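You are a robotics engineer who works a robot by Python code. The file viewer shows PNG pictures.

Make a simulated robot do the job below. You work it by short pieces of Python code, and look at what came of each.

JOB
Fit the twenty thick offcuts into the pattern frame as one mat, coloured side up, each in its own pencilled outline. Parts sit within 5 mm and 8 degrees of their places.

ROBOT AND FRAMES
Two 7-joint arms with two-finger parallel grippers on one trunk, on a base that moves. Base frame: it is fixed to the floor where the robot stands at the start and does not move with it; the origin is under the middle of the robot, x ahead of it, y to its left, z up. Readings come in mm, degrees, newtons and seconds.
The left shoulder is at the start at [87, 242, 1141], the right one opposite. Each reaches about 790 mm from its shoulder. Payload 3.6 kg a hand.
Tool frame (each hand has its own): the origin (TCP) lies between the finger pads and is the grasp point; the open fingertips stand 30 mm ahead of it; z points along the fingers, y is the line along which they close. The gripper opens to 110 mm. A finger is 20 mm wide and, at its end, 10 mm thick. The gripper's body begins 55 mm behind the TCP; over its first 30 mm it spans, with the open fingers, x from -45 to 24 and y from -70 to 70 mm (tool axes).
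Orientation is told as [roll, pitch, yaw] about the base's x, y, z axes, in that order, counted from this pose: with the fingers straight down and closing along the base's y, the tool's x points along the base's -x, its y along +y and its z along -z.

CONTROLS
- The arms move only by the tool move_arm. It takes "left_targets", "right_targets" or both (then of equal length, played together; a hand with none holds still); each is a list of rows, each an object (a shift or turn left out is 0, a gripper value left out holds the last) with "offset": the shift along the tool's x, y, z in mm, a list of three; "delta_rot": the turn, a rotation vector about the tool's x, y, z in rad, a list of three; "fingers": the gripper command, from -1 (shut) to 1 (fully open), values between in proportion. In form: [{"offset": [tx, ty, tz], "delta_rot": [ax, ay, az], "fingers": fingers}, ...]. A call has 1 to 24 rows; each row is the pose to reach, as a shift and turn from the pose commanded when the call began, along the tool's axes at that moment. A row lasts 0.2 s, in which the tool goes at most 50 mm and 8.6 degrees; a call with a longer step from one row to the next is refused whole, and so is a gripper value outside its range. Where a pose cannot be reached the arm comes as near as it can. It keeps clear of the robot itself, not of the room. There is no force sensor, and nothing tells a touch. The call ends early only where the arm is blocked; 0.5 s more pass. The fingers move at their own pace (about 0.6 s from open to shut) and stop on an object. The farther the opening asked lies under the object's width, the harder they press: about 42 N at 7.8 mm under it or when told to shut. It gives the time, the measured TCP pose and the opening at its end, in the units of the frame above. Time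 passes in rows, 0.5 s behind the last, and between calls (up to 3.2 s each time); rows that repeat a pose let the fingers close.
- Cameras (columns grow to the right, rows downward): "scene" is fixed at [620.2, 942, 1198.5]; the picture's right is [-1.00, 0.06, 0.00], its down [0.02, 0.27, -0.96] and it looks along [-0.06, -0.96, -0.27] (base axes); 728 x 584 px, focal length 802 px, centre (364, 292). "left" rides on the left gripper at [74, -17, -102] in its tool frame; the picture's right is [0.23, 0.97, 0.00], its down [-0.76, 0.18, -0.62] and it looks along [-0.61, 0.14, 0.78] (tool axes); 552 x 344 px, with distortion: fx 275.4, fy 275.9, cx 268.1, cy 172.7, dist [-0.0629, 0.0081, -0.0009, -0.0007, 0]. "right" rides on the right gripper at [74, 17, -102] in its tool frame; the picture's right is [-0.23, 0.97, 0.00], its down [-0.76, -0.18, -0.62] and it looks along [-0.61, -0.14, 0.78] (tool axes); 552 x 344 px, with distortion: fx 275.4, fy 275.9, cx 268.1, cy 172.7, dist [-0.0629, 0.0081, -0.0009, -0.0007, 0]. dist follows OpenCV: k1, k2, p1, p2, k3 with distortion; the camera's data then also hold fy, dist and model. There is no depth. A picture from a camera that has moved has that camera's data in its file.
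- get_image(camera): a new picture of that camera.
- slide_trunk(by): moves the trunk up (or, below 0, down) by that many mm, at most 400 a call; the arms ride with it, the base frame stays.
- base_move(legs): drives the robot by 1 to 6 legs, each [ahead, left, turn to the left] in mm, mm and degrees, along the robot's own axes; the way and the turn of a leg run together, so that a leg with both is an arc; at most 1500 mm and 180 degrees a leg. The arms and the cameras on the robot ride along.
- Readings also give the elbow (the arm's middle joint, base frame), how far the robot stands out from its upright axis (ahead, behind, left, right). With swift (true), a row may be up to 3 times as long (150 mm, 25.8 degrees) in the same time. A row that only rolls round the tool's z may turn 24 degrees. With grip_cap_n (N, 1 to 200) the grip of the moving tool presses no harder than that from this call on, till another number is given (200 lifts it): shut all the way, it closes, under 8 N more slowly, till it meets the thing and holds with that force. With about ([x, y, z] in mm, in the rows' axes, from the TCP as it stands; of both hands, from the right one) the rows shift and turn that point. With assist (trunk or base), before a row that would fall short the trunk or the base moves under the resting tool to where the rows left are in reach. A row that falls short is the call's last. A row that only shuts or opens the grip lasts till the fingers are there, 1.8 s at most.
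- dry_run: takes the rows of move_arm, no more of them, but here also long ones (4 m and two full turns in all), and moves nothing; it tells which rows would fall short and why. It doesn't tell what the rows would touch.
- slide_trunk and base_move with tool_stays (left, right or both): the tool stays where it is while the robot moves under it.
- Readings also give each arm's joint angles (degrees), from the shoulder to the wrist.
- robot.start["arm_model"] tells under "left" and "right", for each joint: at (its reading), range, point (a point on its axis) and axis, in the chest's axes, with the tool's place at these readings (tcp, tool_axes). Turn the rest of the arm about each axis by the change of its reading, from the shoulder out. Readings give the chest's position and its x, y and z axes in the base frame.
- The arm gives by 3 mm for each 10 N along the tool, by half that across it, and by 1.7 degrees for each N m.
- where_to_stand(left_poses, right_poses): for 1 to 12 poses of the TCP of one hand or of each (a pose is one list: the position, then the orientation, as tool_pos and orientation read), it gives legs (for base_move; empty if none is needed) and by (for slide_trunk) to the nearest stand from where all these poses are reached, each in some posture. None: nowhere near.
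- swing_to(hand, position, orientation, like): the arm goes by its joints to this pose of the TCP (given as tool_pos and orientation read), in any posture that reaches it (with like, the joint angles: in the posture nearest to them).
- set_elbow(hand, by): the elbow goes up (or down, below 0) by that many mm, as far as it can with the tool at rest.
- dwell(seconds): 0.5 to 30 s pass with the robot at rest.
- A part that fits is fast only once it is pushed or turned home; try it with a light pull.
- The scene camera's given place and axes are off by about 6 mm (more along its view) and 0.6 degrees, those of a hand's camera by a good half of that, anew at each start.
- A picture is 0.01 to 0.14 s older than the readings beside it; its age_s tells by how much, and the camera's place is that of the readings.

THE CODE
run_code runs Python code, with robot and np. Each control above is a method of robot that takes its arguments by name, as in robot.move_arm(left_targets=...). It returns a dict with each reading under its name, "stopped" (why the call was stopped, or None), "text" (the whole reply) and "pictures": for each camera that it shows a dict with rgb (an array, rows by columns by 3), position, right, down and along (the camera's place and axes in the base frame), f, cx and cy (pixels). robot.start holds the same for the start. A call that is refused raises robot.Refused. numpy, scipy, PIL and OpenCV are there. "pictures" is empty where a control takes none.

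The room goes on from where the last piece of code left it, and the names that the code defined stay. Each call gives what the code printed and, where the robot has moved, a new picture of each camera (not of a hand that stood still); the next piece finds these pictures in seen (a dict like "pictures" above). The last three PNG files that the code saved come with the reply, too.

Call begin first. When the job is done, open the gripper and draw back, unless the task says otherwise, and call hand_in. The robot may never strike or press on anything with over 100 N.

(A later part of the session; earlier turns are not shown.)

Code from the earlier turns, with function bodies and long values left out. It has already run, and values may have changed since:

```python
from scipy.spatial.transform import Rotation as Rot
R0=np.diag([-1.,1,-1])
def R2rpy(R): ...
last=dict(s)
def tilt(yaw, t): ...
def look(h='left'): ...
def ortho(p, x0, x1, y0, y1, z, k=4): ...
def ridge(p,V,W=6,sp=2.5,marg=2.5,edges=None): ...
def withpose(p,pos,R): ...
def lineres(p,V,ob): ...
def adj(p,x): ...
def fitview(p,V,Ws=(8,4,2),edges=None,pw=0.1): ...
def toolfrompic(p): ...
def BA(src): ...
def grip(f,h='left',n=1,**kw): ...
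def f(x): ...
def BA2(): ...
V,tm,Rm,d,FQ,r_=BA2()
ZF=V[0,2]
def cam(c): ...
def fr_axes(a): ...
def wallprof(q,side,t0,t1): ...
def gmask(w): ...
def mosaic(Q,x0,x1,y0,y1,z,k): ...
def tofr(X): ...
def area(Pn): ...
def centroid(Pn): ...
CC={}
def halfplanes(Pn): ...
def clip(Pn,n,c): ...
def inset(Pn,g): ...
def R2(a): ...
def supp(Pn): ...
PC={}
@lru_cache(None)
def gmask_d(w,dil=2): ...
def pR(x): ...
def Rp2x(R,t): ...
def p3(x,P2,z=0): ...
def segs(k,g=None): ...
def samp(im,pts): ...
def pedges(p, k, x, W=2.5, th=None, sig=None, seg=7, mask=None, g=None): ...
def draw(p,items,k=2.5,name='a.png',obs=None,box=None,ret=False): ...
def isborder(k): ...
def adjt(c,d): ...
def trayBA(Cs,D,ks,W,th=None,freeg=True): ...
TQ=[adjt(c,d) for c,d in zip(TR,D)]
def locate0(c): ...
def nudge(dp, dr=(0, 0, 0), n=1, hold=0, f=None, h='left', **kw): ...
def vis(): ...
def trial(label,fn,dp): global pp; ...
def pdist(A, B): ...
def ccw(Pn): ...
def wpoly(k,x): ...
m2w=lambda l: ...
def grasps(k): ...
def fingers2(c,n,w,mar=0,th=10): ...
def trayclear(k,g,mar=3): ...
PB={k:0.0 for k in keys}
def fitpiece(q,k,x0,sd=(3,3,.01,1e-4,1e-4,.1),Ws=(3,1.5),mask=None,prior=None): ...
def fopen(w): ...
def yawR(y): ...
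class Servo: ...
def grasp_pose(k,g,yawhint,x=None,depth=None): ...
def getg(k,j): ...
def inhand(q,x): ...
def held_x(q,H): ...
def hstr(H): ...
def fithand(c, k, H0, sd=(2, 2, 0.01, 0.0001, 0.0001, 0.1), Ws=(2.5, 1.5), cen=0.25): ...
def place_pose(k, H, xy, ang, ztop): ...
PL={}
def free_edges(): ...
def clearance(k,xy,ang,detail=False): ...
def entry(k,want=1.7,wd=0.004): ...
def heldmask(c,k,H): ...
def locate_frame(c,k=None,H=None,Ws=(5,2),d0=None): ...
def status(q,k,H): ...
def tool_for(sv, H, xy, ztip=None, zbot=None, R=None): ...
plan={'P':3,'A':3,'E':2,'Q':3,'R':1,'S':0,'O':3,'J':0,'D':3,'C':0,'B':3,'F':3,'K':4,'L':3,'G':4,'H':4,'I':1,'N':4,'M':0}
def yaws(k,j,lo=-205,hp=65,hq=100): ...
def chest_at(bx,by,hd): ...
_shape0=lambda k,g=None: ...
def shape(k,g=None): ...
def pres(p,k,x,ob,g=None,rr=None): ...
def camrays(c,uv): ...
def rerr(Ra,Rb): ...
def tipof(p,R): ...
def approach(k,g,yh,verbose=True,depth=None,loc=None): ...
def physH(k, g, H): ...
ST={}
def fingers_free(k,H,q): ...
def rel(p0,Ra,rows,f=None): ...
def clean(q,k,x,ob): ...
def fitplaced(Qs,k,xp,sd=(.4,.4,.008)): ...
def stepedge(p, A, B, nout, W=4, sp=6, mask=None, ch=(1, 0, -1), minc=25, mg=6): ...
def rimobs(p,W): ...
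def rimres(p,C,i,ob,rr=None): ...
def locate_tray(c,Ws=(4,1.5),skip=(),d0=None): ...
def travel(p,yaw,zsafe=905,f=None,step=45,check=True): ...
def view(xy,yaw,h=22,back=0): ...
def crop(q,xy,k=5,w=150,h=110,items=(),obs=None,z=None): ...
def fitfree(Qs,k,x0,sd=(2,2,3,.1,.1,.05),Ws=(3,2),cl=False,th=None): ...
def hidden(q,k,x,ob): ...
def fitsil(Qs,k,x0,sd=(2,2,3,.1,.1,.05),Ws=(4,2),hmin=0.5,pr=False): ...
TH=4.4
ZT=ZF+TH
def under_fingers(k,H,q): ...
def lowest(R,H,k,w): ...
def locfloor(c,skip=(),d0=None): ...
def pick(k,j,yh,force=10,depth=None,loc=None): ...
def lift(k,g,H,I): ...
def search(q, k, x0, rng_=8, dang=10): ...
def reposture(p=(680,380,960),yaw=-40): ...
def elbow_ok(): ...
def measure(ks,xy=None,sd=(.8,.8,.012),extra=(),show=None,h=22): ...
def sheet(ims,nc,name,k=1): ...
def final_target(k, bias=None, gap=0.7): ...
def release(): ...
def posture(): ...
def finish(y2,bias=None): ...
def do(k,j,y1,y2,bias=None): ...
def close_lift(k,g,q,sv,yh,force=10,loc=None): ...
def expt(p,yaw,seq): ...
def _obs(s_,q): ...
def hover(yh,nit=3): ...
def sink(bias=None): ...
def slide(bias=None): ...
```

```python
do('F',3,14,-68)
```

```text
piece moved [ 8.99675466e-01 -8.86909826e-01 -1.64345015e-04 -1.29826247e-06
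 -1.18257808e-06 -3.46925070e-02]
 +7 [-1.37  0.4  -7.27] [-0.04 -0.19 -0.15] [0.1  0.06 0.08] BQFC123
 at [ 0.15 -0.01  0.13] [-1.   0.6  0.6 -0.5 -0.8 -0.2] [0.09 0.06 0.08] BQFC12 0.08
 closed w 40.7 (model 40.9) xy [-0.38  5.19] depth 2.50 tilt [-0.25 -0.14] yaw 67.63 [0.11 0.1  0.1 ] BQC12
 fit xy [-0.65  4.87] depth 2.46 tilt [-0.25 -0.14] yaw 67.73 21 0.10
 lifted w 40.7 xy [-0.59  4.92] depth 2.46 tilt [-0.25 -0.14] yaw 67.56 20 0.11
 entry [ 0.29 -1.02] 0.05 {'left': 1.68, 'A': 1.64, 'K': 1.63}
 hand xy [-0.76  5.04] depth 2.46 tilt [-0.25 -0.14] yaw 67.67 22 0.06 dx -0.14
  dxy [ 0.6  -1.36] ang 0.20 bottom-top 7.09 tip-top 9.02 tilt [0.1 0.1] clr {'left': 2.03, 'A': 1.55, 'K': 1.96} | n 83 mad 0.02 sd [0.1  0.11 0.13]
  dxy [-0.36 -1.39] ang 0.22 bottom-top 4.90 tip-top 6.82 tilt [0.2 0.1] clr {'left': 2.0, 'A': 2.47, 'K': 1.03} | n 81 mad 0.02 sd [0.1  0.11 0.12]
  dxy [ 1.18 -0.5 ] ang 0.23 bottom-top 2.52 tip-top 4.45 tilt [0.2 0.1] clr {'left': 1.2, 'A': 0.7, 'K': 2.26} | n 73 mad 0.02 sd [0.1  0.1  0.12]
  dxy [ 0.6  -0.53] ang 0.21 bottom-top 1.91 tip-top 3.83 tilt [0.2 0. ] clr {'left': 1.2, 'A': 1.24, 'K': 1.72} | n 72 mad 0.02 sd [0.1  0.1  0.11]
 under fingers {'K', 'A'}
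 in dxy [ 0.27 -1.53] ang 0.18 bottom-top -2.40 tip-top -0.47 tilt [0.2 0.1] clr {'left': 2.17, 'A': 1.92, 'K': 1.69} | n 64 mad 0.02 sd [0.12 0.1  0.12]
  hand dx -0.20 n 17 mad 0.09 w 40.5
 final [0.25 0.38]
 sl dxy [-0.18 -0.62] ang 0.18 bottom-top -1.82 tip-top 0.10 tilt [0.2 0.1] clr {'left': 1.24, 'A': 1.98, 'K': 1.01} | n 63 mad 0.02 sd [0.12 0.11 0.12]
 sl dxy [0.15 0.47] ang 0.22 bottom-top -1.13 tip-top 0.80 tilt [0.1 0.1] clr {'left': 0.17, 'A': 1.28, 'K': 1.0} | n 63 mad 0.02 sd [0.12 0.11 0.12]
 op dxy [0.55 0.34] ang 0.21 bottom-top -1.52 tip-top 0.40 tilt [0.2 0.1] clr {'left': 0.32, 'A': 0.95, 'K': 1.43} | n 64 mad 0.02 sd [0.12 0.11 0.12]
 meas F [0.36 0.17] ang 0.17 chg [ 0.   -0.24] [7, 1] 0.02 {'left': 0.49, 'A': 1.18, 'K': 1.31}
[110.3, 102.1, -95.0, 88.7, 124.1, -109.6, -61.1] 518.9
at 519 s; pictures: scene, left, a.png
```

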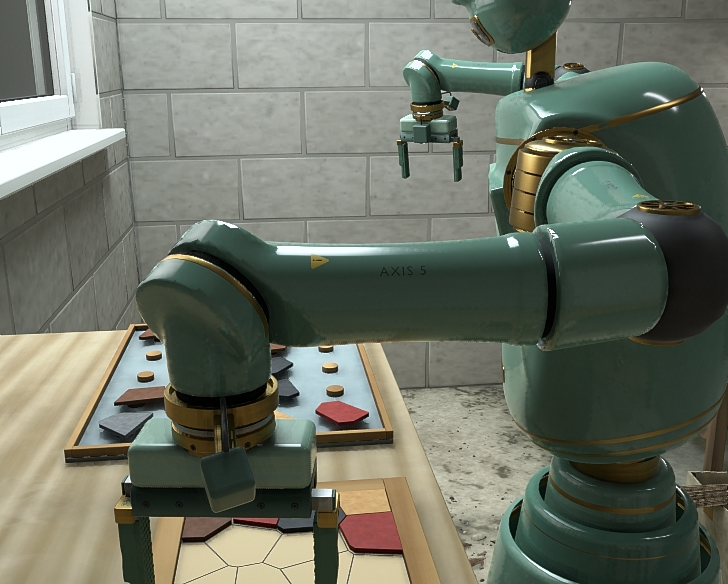

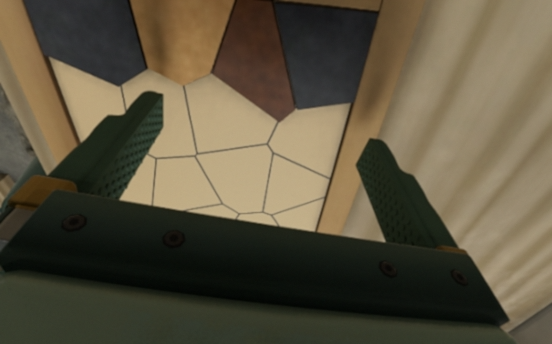

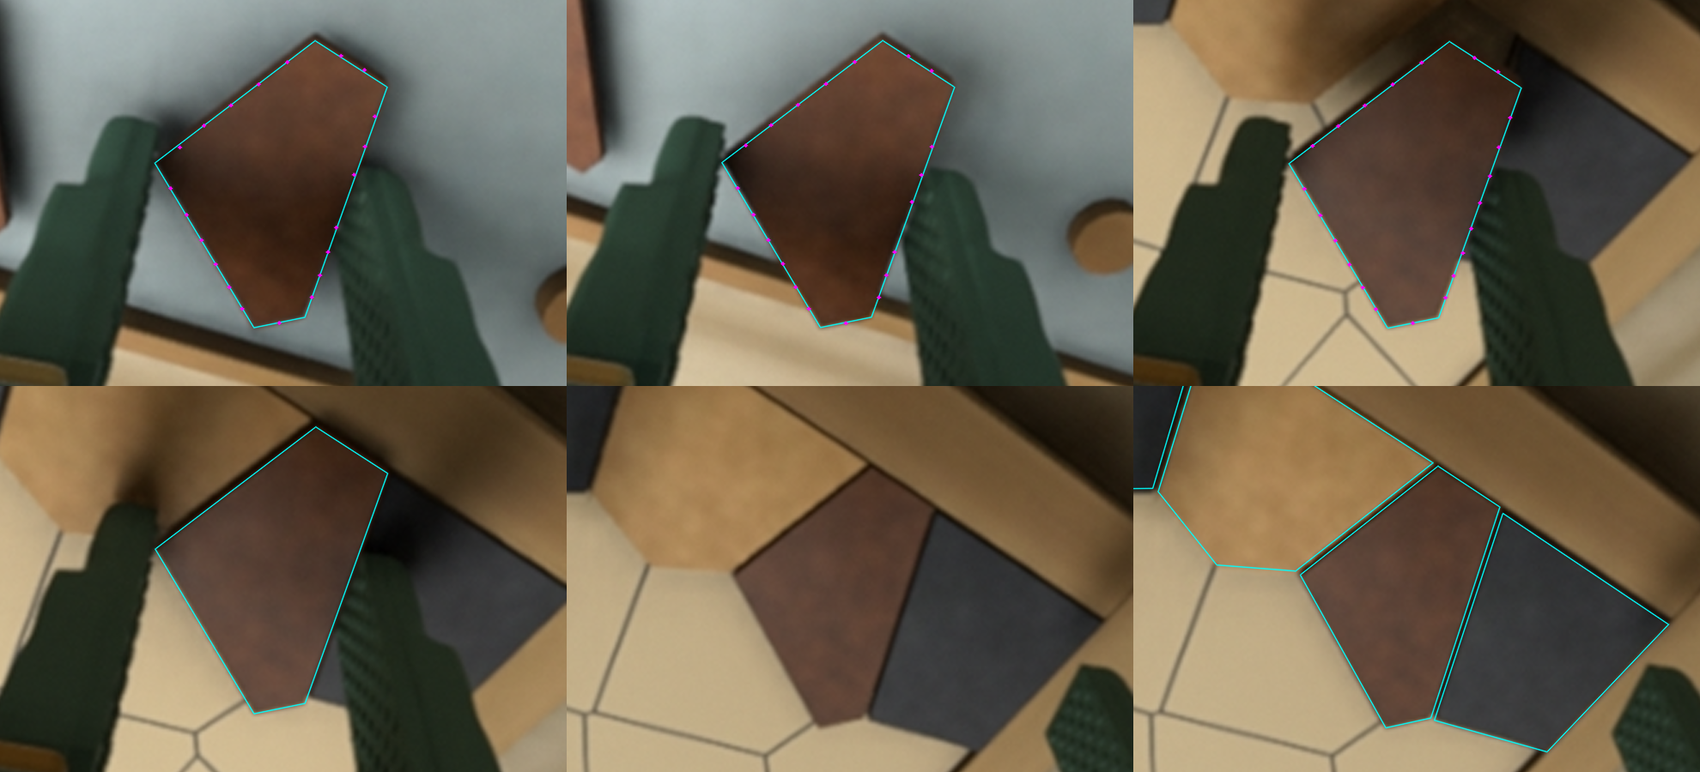

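```python
do('B',3,-221,-20)
```

```text
Traceback (most recent call last):
  File "code81", line 2, in <module>
    do('B',3,-221,-20)
    ~~^^^^^^^^^^^^^^^^
  File "code71", line 33, in do
    posture(); pick(k,j,y1); finish(y2,bias)
               ~~~~^^^^^^^^
  File "code65", line 12, in pick
    sv,q=approach(k,g,yh,depth=depth,loc=loc)
         ~~~~~~~~^^^^^^^^^^^^^^^^^^^^^^^^^^^^
  File "code50", line 28, in approach
    assert len(ob)>=8 and mad<0.25,(len(ob),mad)
           ^^^^^^^^^^^^^^^^^^^^^^^
AssertionError: (16, np.float64(0.287986286259892))
at 524 s; pictures: scene, left
```

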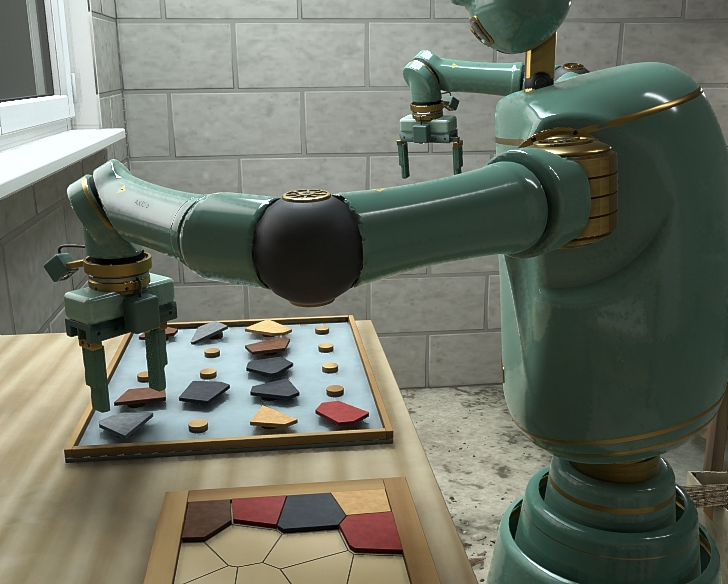

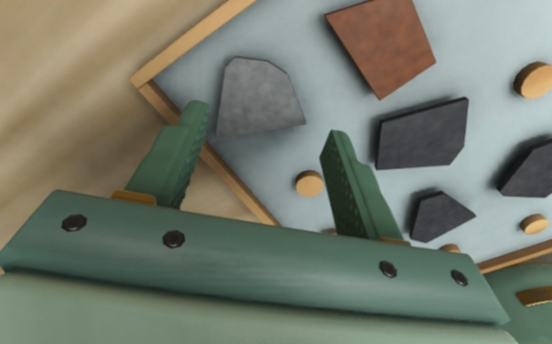

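```python
k='B'; q=locate_tray(look(),skip=(k,)); x0=PC[k]['x']
x,ob,mad=fitpiece(q,k,x0); print(np.round(x-x0,3),ob[:,0],np.round(pres(q,k,x,ob),2))
xf,O,mad=fitfree([q]+TQ,k,x0); print(np.round(xf[:3]-x0[:3],2),np.round(np.degrees(xf[3:]-x0[3:]),2),mad)
for qq,o in O:
    if len(o): print(o[:,0].astype(int),np.round(pres(qq,k,xf,o),1))
draw(q,[(k,x)],6,box=(170,30,370,170),obs=ob[:,3:5])
```

```text
[ 0.291 -0.225 -0.002 -0.    -0.    -0.016] [0. 1. 1. 3. 3. 3. 3. 4. 4. 4. 4. 4. 4. 5. 5. 5. 5.] [-0.23 -0.27 -0.44 -0.21 -0.23 -0.31 -0.4  -0.11 -0.12 -1.07 -0.57 -0.87
  0.13 -0.05 -0.12 -0.19  0.09]
[ 0.14  0.09 -0.26] [ 0.58  0.4  -0.11] 0.18361189742235062
[0 1 1 3 3 3 3 4 4 4 4 4 4 5 5 5 5] [-0.  -0.1 -0.1 -0.5 -0.4 -0.4 -0.3 -0.5 -0.4 -1.3 -0.7 -0.9  0.3 -0.
 -0.  -0.   0.3]
[4 4 4 4 4 4 4 4 5 5] [ 0.1  0.2  0.3  0.3 -1.7 -1.6 -1.7  0.   0.1  0.1]
[0 1 1 3 3 3 3 3 4 4 4 4 4 4 4 4 5 5 5 5] [-0.  -0.3  0.1 -0.3 -0.2 -0.   0.2  0.3  0.3  0.2  0.3 -0.9 -0.   0.1
  0.1  0.2 -0.  -0.   0.1  0.2]
[3 3 3 3 3 3 4 4 4 4 4 4 4 4 5 5 5] [-0.2 -0.2 -0.1  0.2  0.  -0.1  0.1  0.2 -1.3 -1.2  0.1 -1.1 -0.  -1.3
 -0.1  0.   0. ]
[3 3 3 3 3 4 4 4 4 4 4 4 4 5 5] [ 0.4  0.   0.4  0.5  3.5  0.3  0.6  0.7 -2.7  0.7  0.6  0.4  0.6  0.2
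 -0.1]
[0 5] [-0.2  0.1]
[0 1 1 3 3 3 3 3 4 4 4 4 4 4 4 5 5 5 5] [-0.1 -0.3  0.2 -0.1  0.1  0.1  0.1  0.1  0.3  0.2  0.3 -1.4 -1.4 -1.4
  0.2  0.2  0.3  0.5 -0.2]
[3 3 4 4 4 4] [ 0.2  0.   0.1  0.1 -1.5 -1.5]
at 524 s; pictures: a.png
```

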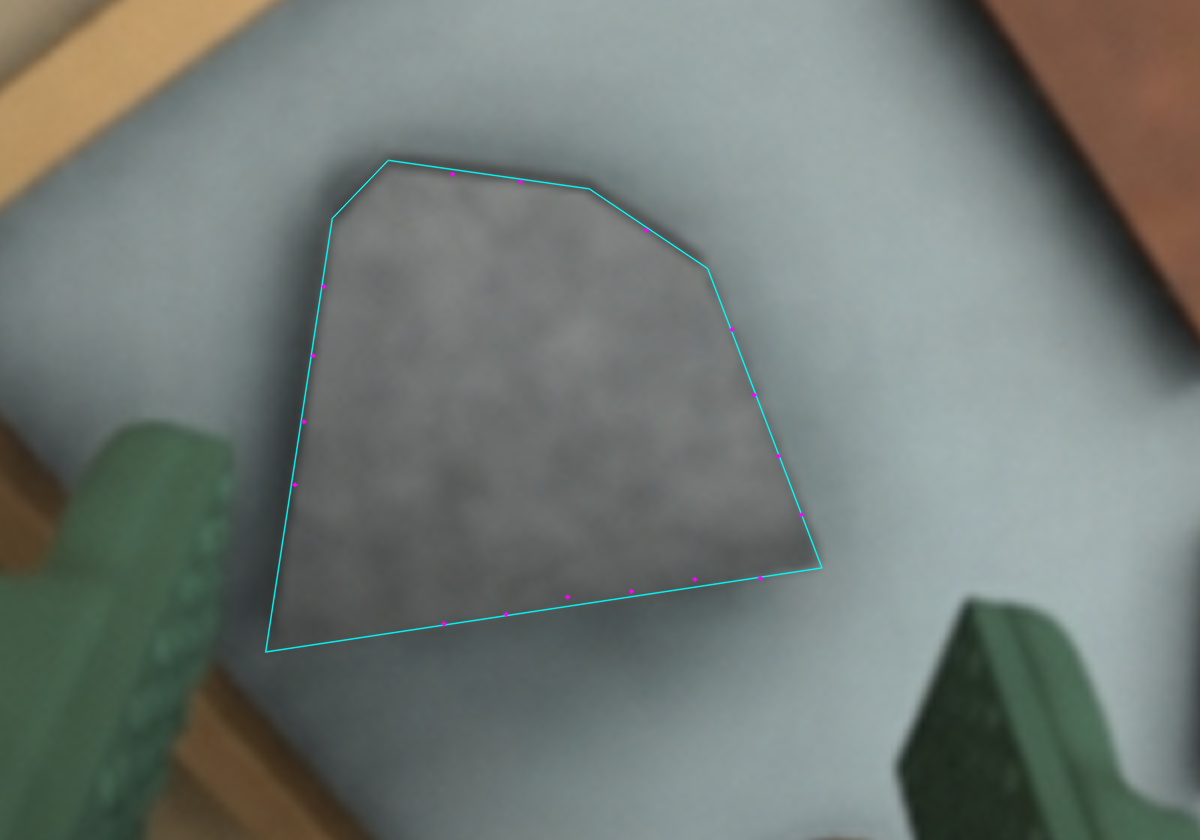

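```python
PB['B']=PB['M']=0.0
xf,O,mad=fitfree([q]+TQ,k,x0,sd=(2,2,.3,1e-4,1e-4,.05)); PC[k]['x']=xf; print(xf-x0)
def approach(k,g,yh,verbose=True,depth=None,loc=None):
    loc=loc or locate_tray
    nudge((0,0,0),n=2); q=loc(look())
    x,ob,mad=fitpiece(q,k,PC[k]['x'])
    if k in 'BM': assert np.linalg.norm(x[:2]-PC[k]['x'][:2])<1 and len(ob)>=6,(x-PC[k]['x'],len(ob)); x=PC[k]['x']
    else: assert len(ob)>=8 and mad<0.25,(len(ob),mad)
    if np.linalg.norm(x[:2]-PC[k]['x'][:2])>0.5: print('piece moved',x-PC[k]['x'])
    PC[k]['x']=x; pg,Rg=grasp_pose(k,g,yh,depth=depth); up_=-Rg[:,2]; tg=tipof(pg,Rg)
    sv=Servo(); sv.obs(q); sv.to(pg+up_*8,Rg if np.abs(rerr(Rg,q['vR'])).max()>0.3 else None,step=8)
    q=loc(look()); sv=Servo(); sv.obs(q)
    e=Rg.T@(tipof(q['vp'],q['vR'])-tg)
    if verbose: print(' +8',np.round(e,2),np.round(rerr(Rg,q['vR']),2),np.round(q['sd'],2),q['ks'])
    assert abs(e[1])<3.5 and abs(e[0])<4 and e[2]<-3.5
    sv.to(tg+up_*4.5-sv.R@[0,0,30],Rg if np.abs(rerr(Rg,q['vR'])).max()>0.45 else None); q=loc(look()); sv.obs(q)
    for i in range(5):
        sv.to(tg-sv.R@[0,0,30],step=5)
        q=loc(look()); sv.obs(q); e=Rg.T@(tipof(q['vp'],q['vR'])-tg); em=Rg.T@(tipof(sv.m,q['vR'])-tg)
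        if verbose: print(' at',np.round(e,2),np.round(q['d'],1),np.round(q['sd'],2),q['ks'],'%.2f'%q['mad'])
        if -0.4<e[2]<0.6 and abs(e[1])<0.8 and abs(e[0])<1.5 and abs(em[2])<0.25: break
    return sv,q
g=getg(k,3); sv,q=approach(k,g,-221); close_lift(k,g,q,sv,-221)
```

```text
[ 9.83724378e-02  4.23397203e-02 -1.64313739e-01  1.42522596e-05
 -7.52477112e-06 -4.42790437e-03]
 +8 [ 0.72  0.83 -7.76] [ 0.27  0.19 -0.39] [0.07 0.08 0.13] BQRGI023
 at [-0.91 -0.9  -0.04] [-0.1 -0.5  1.2 -0.  -0.6  0.4] [0.06 0.08 0.14] BQRG023 0.10
 at [-1.14 -0.29 -0.54] [-1.6 -0.5  0.5 -0.1 -0.6  0.3] [0.06 0.07 0.13] BQRGI023 0.11
 at [ 0.85 -0.2  -0.08] [-1.5 -1.2 -0.1 -0.  -0.5  0.2] [0.07 0.08 0.14] BQRGI023 0.10
 closed w 55.9 (model 55.6) xy [ 3.35 -6.65] depth 2.24 tilt [-0.13 -0.31] yaw 20.38 [0.07 0.09 0.17] QRG023
 fit xy [ 3.43 -6.76] depth 2.05 tilt [-0.13 -0.31] yaw 20.40 15 0.10
 lifted w 55.9 xy [ 3.33 -6.68] depth 2.05 tilt [-0.13 -0.31] yaw 20.40 20 0.07
at 531 s; pictures: scene, left, a.png
```

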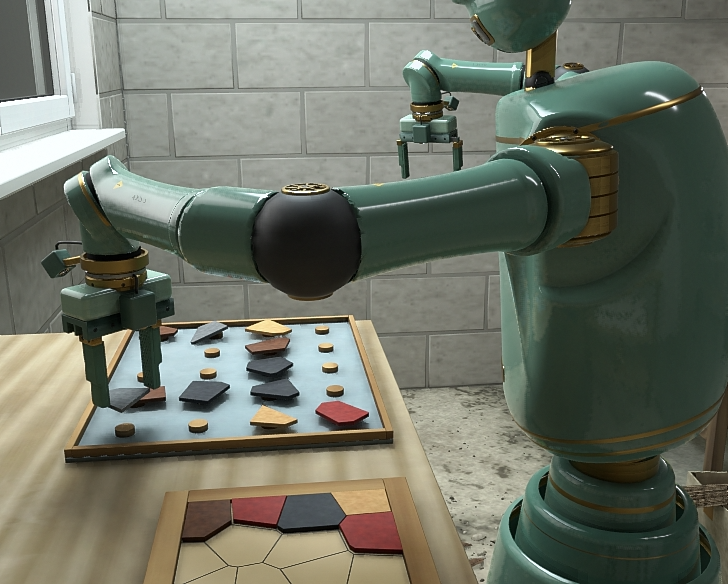

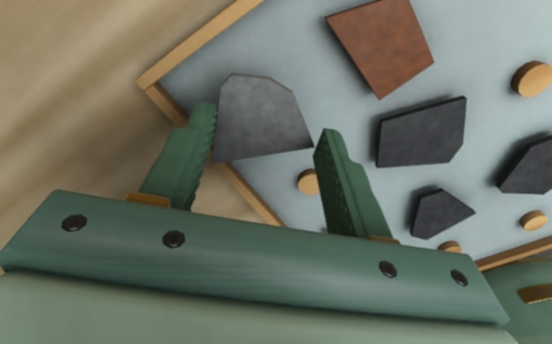

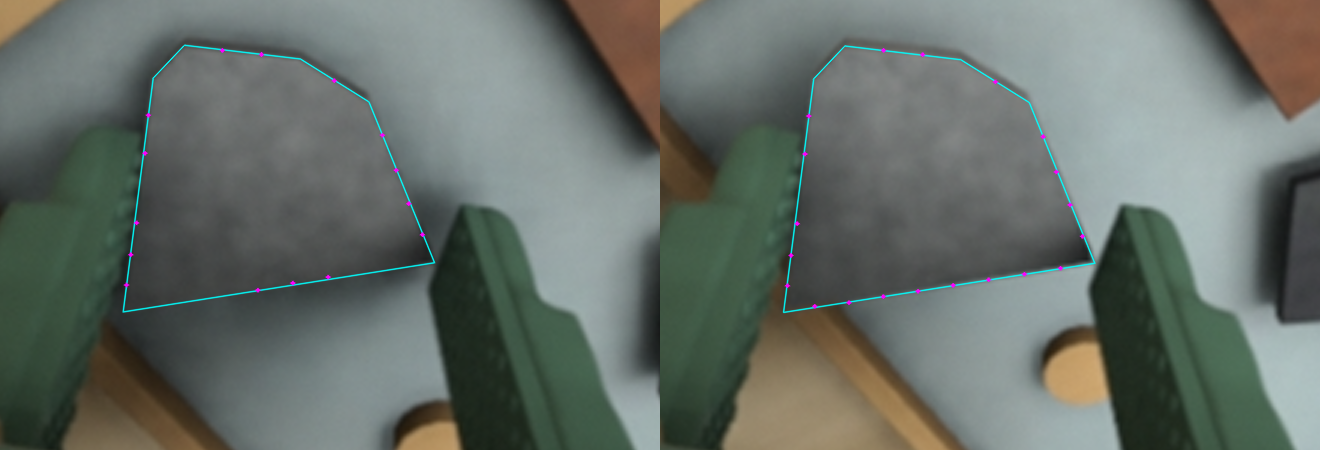

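```python
finish(-20)
```

```text
entry [-0.84 -1.76] -0.00 {'far': 1.6, 'A': 2.46, 'F': 1.66}
 hand xy [ 3.22 -6.96] depth 2.05 tilt [-0.13 -0.31] yaw 20.38 15 0.09 dx -0.16
  dxy [ 1.22 -2.72] ang -0.01 bottom-top 7.49 tip-top 9.84 tilt [-0.3 -0.2] clr {'far': -0.4, 'A': 3.96, 'F': 3.86} | n 84 mad 0.01 sd [0.1  0.07 0.18]
  dxy [-0.25 -2.07] ang -0.01 bottom-top 4.87 tip-top 7.22 tilt [-0.2 -0.3] clr {'far': 1.02, 'A': 2.92, 'F': 2.31} | n 84 mad 0.02 sd [0.1  0.07 0.19]
  dxy [-0.99 -2.22] ang -0.02 bottom-top 3.17 tip-top 5.52 tilt [-0.2 -0.2] clr {'far': 1.76, 'A': 2.85, 'F': 1.84} | n 84 mad 0.02 sd [0.1  0.07 0.18]
  dxy [-1.77 -2.11] ang -0.03 bottom-top 1.65 tip-top 4.00 tilt [-0.2 -0.2] clr {'far': 2.53, 'A': 2.52, 'F': 1.17} | n 87 mad 0.01 sd [0.09 0.06 0.17]
 under fingers {'A', 'rim'}
 in dxy [-1.24 -1.15] ang -0.02 bottom-top -2.12 tip-top 0.23 tilt [-0.2 -0.3] clr {'far': 1.95, 'A': 1.76, 'F': 0.97} | n 87 mad 0.02 sd [0.09 0.06 0.18]
  hand dx -0.42 n 16 mad 0.06 w 55.9
 final [0.34 0.43]
 sl dxy [-0.69  1.06] ang 0.05 bottom-top -2.88 tip-top -0.53 tilt [-0.3 -0.3] clr {'far': 1.25, 'A': -0.2, 'F': -0.01} | n 88 mad 0.02 sd [0.09 0.06 0.18]
 sl dxy [-0.21 -0.11] ang -0.02 bottom-top -1.99 tip-top 0.36 tilt [-0.2 -0.3] clr {'far': 0.86, 'A': 1.05, 'F': 1.09} | n 86 mad 0.01 sd [0.09 0.06 0.17]
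 op dxy [-0.44 -0.04] ang -0.03 bottom-top -1.80 tip-top 0.54 tilt [-0.3 -0.2] clr {'far': 1.07, 'A': 0.92, 'F': 0.88} | n 87 mad 0.02 sd [0.09 0.06 0.18]
 meas B [-0.07 -0.08] ang -0.13 chg [ 0.25 -0.  ] [8, 0] 0.03 {'far': 0.66, 'A': 1.05, 'F': 1.17}
[112.8, 99.8, -94.8, 92.1, 125.4, -112.9, -123.6] 549.2
at 549 s; pictures: scene, left, a.png
```

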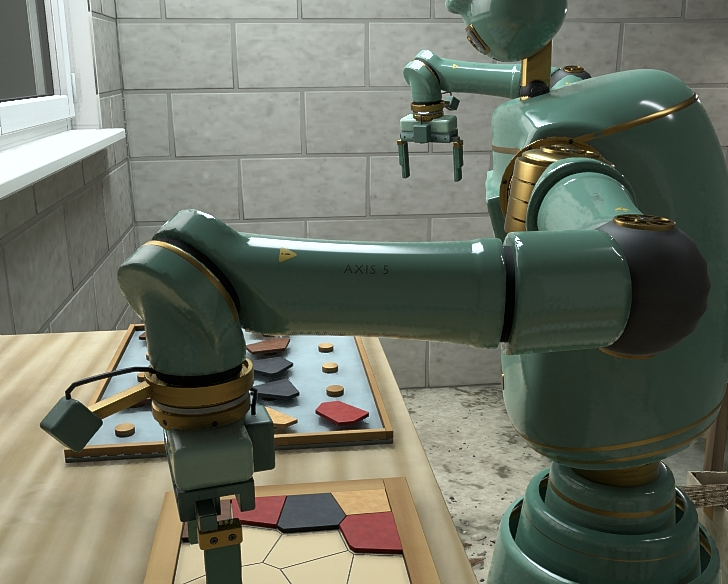

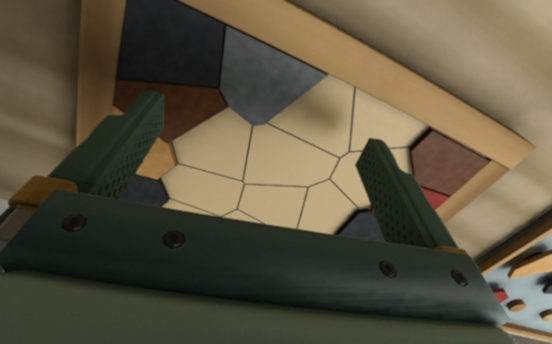

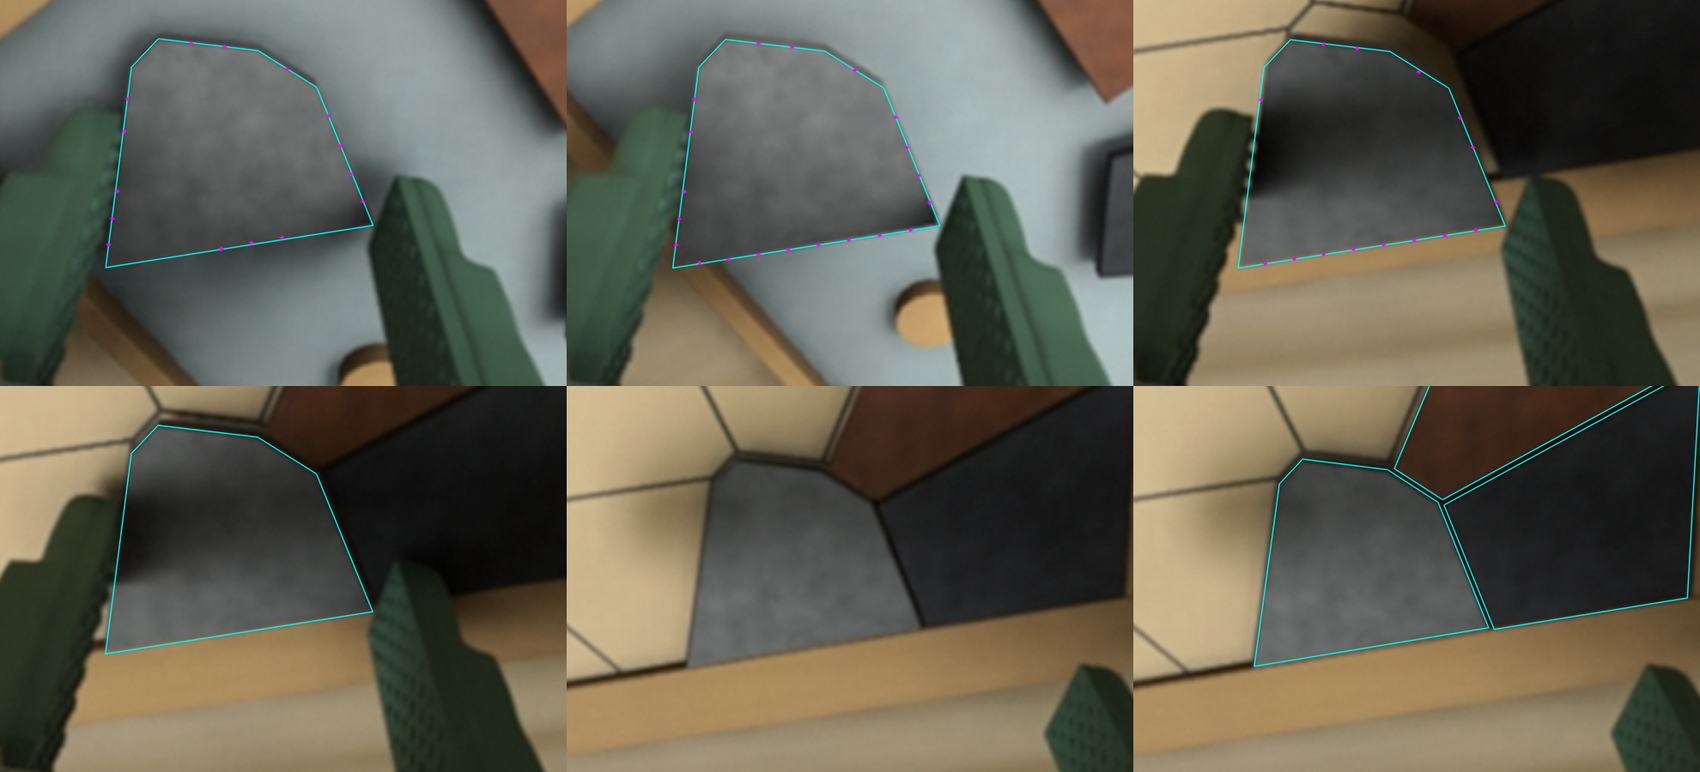

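```python
print(last['chest position'],last['left_elbow'])
print([(k,j,np.round(trayclear(k,getg(k,j),4),1).tolist()) for k,j in plan.items() if k not in PL])
do('D',3,-104,34)
```

```text
[304.5, -102.4, 1069.4] [411.6, 441.8, 1057.9]
[('Q', 3, [13.8, 1.3]), ('R', 1, [83.5, 28.3]), ('D', 3, [16.9, 12.3]), ('C', 0, [6.5, 14.4]), ('L', 3, [7.5, 28.8]), ('G', 4, [88.3, 10.0]), ('H', 4, [5.3, 7.6]), ('I', 1, [91.9, 18.5]), ('N', 4, [88.6, 15.1]), ('M', 0, [36.1, 6.8])]
 +8 [-0.45  0.06 -8.68] [0.15 0.28 0.  ] [0.07 0.07 0.11] QRDGL023
 at [-0.1  -0.4   0.35] [-0.4 -1.   1.  -0.2  0.5 -0.3] [0.09 0.06 0.11] QRDGL023 0.14
 closed w 50.8 (model 50.8) xy [0.52 5.71] depth 2.50 tilt [-0.22  0.15] yaw -34.16 [0.12 0.06 0.12] QRGL023
 fit xy [-0.35  5.6 ] depth 2.49 tilt [-0.22  0.15] yaw -33.61 20 0.06
 lifted w 50.8 xy [-0.46  5.57] depth 2.49 tilt [-0.22  0.15] yaw -33.72 20 0.09
 entry [-1.06  0.95] 0.00 {'far': 1.65, 'E': 1.65}
 hand xy [-0.33  5.38] depth 2.50 tilt [-0.22  0.15] yaw -33.81 19 0.20 dx 0.07
  dxy [-0.33  0.75] ang 0.13 bottom-top 7.61 tip-top 9.51 tilt [-0.2  0. ] clr {'far': 0.87, 'E': 1.45} | n 127 mad 0.01 sd [0.06 0.07 0.16]
  dxy [-2.26  0.95] ang 0.06 bottom-top 4.66 tip-top 6.57 tilt [-0.3 -0. ] clr {'far': 2.82, 'E': 1.63} | n 125 mad 0.01 sd [0.05 0.07 0.16]
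  dxy [-1.77  1.9 ] ang 0.15 bottom-top 3.06 tip-top 4.97 tilt [-0.3 -0. ] clr {'far': 2.23, 'E': 2.58} | n 119 mad 0.01 sd [0.06 0.08 0.18]
  dxy [-1.46  0.8 ] ang 0.13 bottom-top 1.56 tip-top 3.47 tilt [-0.3 -0. ] clr {'far': 1.99, 'E': 1.49} | n 122 mad 0.01 sd [0.06 0.07 0.17]
 under fingers {'E', 'rim'}
 in dxy [-1.13  0.88] ang 0.13 bottom-top -0.91 tip-top 1.00 tilt [-0.2 -0. ] clr {'far': 1.66, 'E': 1.57} | n 119 mad 0.01 sd [0.05 0.08 0.17]
  hand dx 0.17 n 15 mad 0.10 w 50.8
 final [ 0.37 -0.03]
 sl dxy [ 0.16 -0.29] ang 0.13 bottom-top -1.40 tip-top 0.50 tilt [-0.2 -0. ] clr {'far': 0.45, 'E': 0.43} | n 123 mad 0.01 sd [0.05 0.07 0.17]
 op dxy [-0.53 -0.34] ang 0.13 bottom-top -1.81 tip-top 0.10 tilt [-0.3  0. ] clr {'far': 1.14, 'E': 0.36} | n 119 mad 0.01 sd [0.06 0.08 0.18]
 meas D [-0.48 -1.  ] ang -0.23 chg [-0.29 -0.68] [11, 5] 0.06 {'far': 1.06, 'E': -0.29}
[106.2, 96.9, -88.1, 101.6, 126.8, -111.9, -152.1] 576.3
at 576 s; pictures: scene, left, a.png
```

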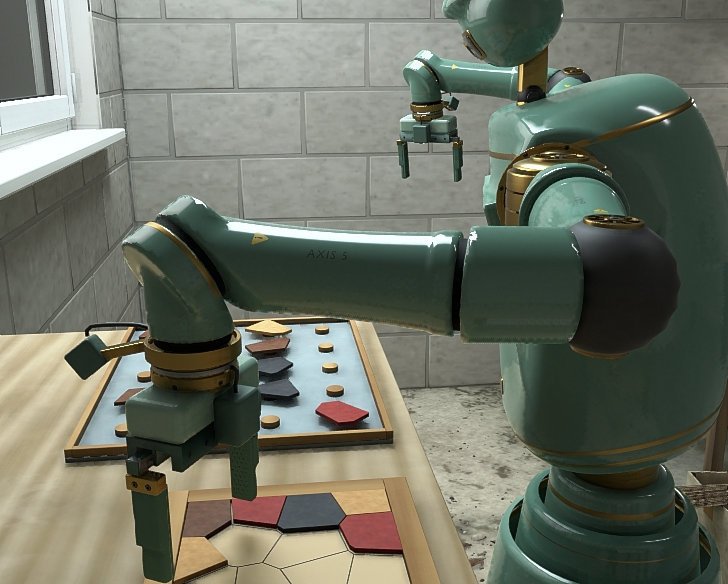

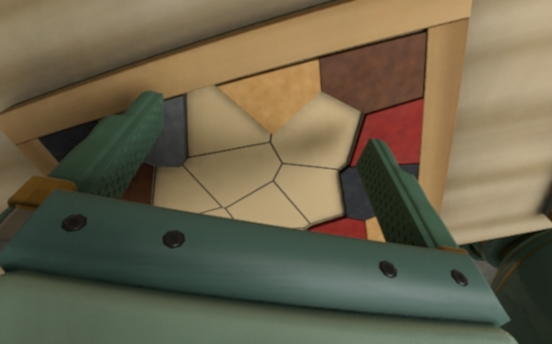

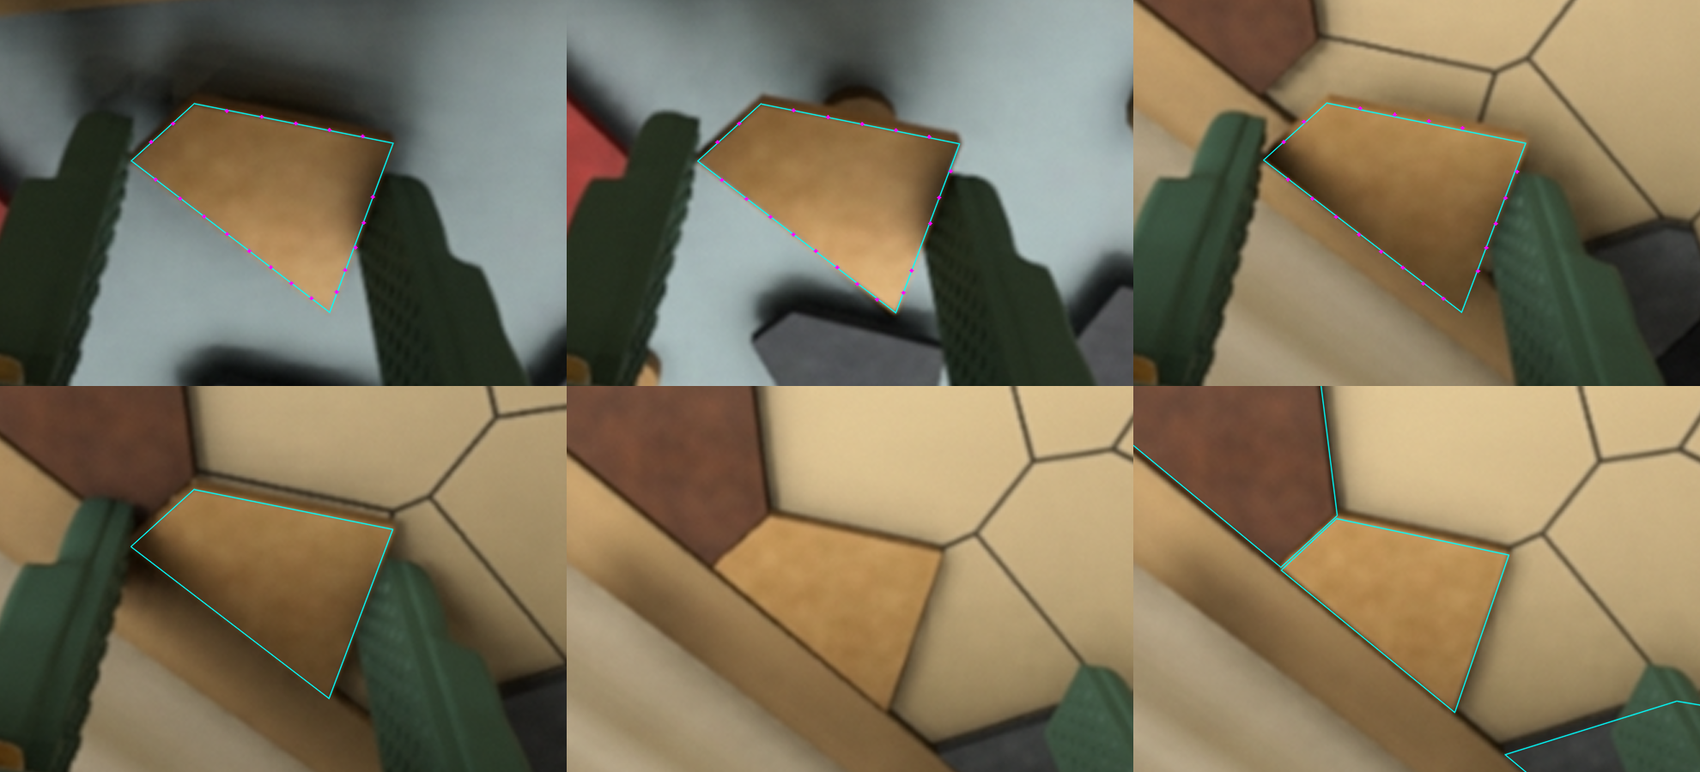

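```python
def pick(k,j,yh,force=10,depth=None,loc=None,op=8):
    loc=loc or locate_tray
    g=getg(k,j); pg,Rg=grasp_pose(k,g,yh,depth=depth); y=R2rpy(Rg)[2]; y=yh+(y-yh+180)%360-180
    travel(pg+[0,0,25],y,f=fopen(g['w']+op))
    sv,q=approach(k,g,yh,depth=depth,loc=loc)
    return close_lift(k,g,q,sv,yh,force,loc)
print(last['chest position'],trayclear('Q',getg('Q',3),3.1))
posture(); pick('Q',3,-101,op=6.2); finish(-20)
```

```text
[306.7, -103.5, 1063.9] (np.float64(14.712792584940985), np.float64(2.177999466704705))
 +8 [-0.41  0.69 -8.54] [-0.26  0.3   0.01] [0.09 0.11 0.12] QRG2
 at [-1.01 -0.59  0.12] [-1.  -1.2 -0.5 -0.7 -0.3 -0.3] [0.09 0.1  0.12] QRG2 0.05
 closed w 55.2 (model 55.2) xy [-2.42  3.64] depth 2.06 tilt [-0.17 -0.35] yaw 19.57 [0.12 0.16 0.13] RG2
 fit xy [-2.06  3.39] depth 2.10 tilt [-0.17 -0.35] yaw 19.67 19 0.05
 lifted w 55.2 xy [-2.09  3.38] depth 2.10 tilt [-0.17 -0.35] yaw 19.65 19 0.06
 entry [ 1.   -0.23] -0.00 {'near': 1.64, 'P': 1.68}
 hand xy [-2.08  3.4 ] depth 2.10 tilt [-0.17 -0.35] yaw 19.45 19 0.05 dx -0.00
  dxy [-0.11 -1.38] ang 0.06 bottom-top 6.65 tip-top 8.95 tilt [-0. -0.] clr {'near': 0.42, 'P': 3.17} | n 36 mad 0.04 sd [0.34 0.17 0.42]
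  dxy [0.74 0.4 ] ang 0.06 bottom-top 4.03 tip-top 6.34 tilt [-0. -0.] clr {'near': 1.37, 'P': 1.21} | n 36 mad 0.04 sd [0.34 0.18 0.42]
  dxy [1.33 0.43] ang 0.09 bottom-top 2.29 tip-top 4.59 tilt [-0. -0.] clr {'near': 1.95, 'P': 1.0} | n 34 mad 0.04 sd [0.33 0.17 0.4 ]
  dxy [0.87 0.47] ang 0.06 bottom-top 1.78 tip-top 4.09 tilt [-0. -0.] clr {'near': 1.51, 'P': 1.09} | n 33 mad 0.04 sd [0.34 0.17 0.4 ]
 under fingers {'P', 'rim'}
 in dxy [1.53 0.43] ang 0.08 bottom-top -1.86 tip-top 0.45 tilt [-0.1 -0.1] clr {'near': 2.15, 'P': 0.93} | n 32 mad 0.03 sd [0.36 0.18 0.43]
  hand dx 0.03 n 19 mad 0.05 w 55.2
 final [-0.39  0.5 ]
 sl dxy [0.64 0.38] ang 0.05 bottom-top -2.43 tip-top -0.13 tilt [-0.  -0.1] clr {'near': 1.28, 'P': 1.25} | n 31 mad 0.03 sd [0.36 0.18 0.44]
 op dxy [0.23 0.29] ang 0.06 bottom-top -2.15 tip-top 0.16 tilt [-0.  -0.1] clr {'near': 0.87, 'P': 1.47} | n 33 mad 0.03 sd [0.36 0.18 0.44]
 meas Q [0.44 0.23] ang 0.09 chg [ 0.01 -0.11] [9, 5] 0.03 {'near': 1.05, 'P': 1.48}
[123.0, 122.2, -95.8, 112.7, 129.6, -126.7, -8.0] 597.4
at 597 s; pictures: scene, left, a.png
```

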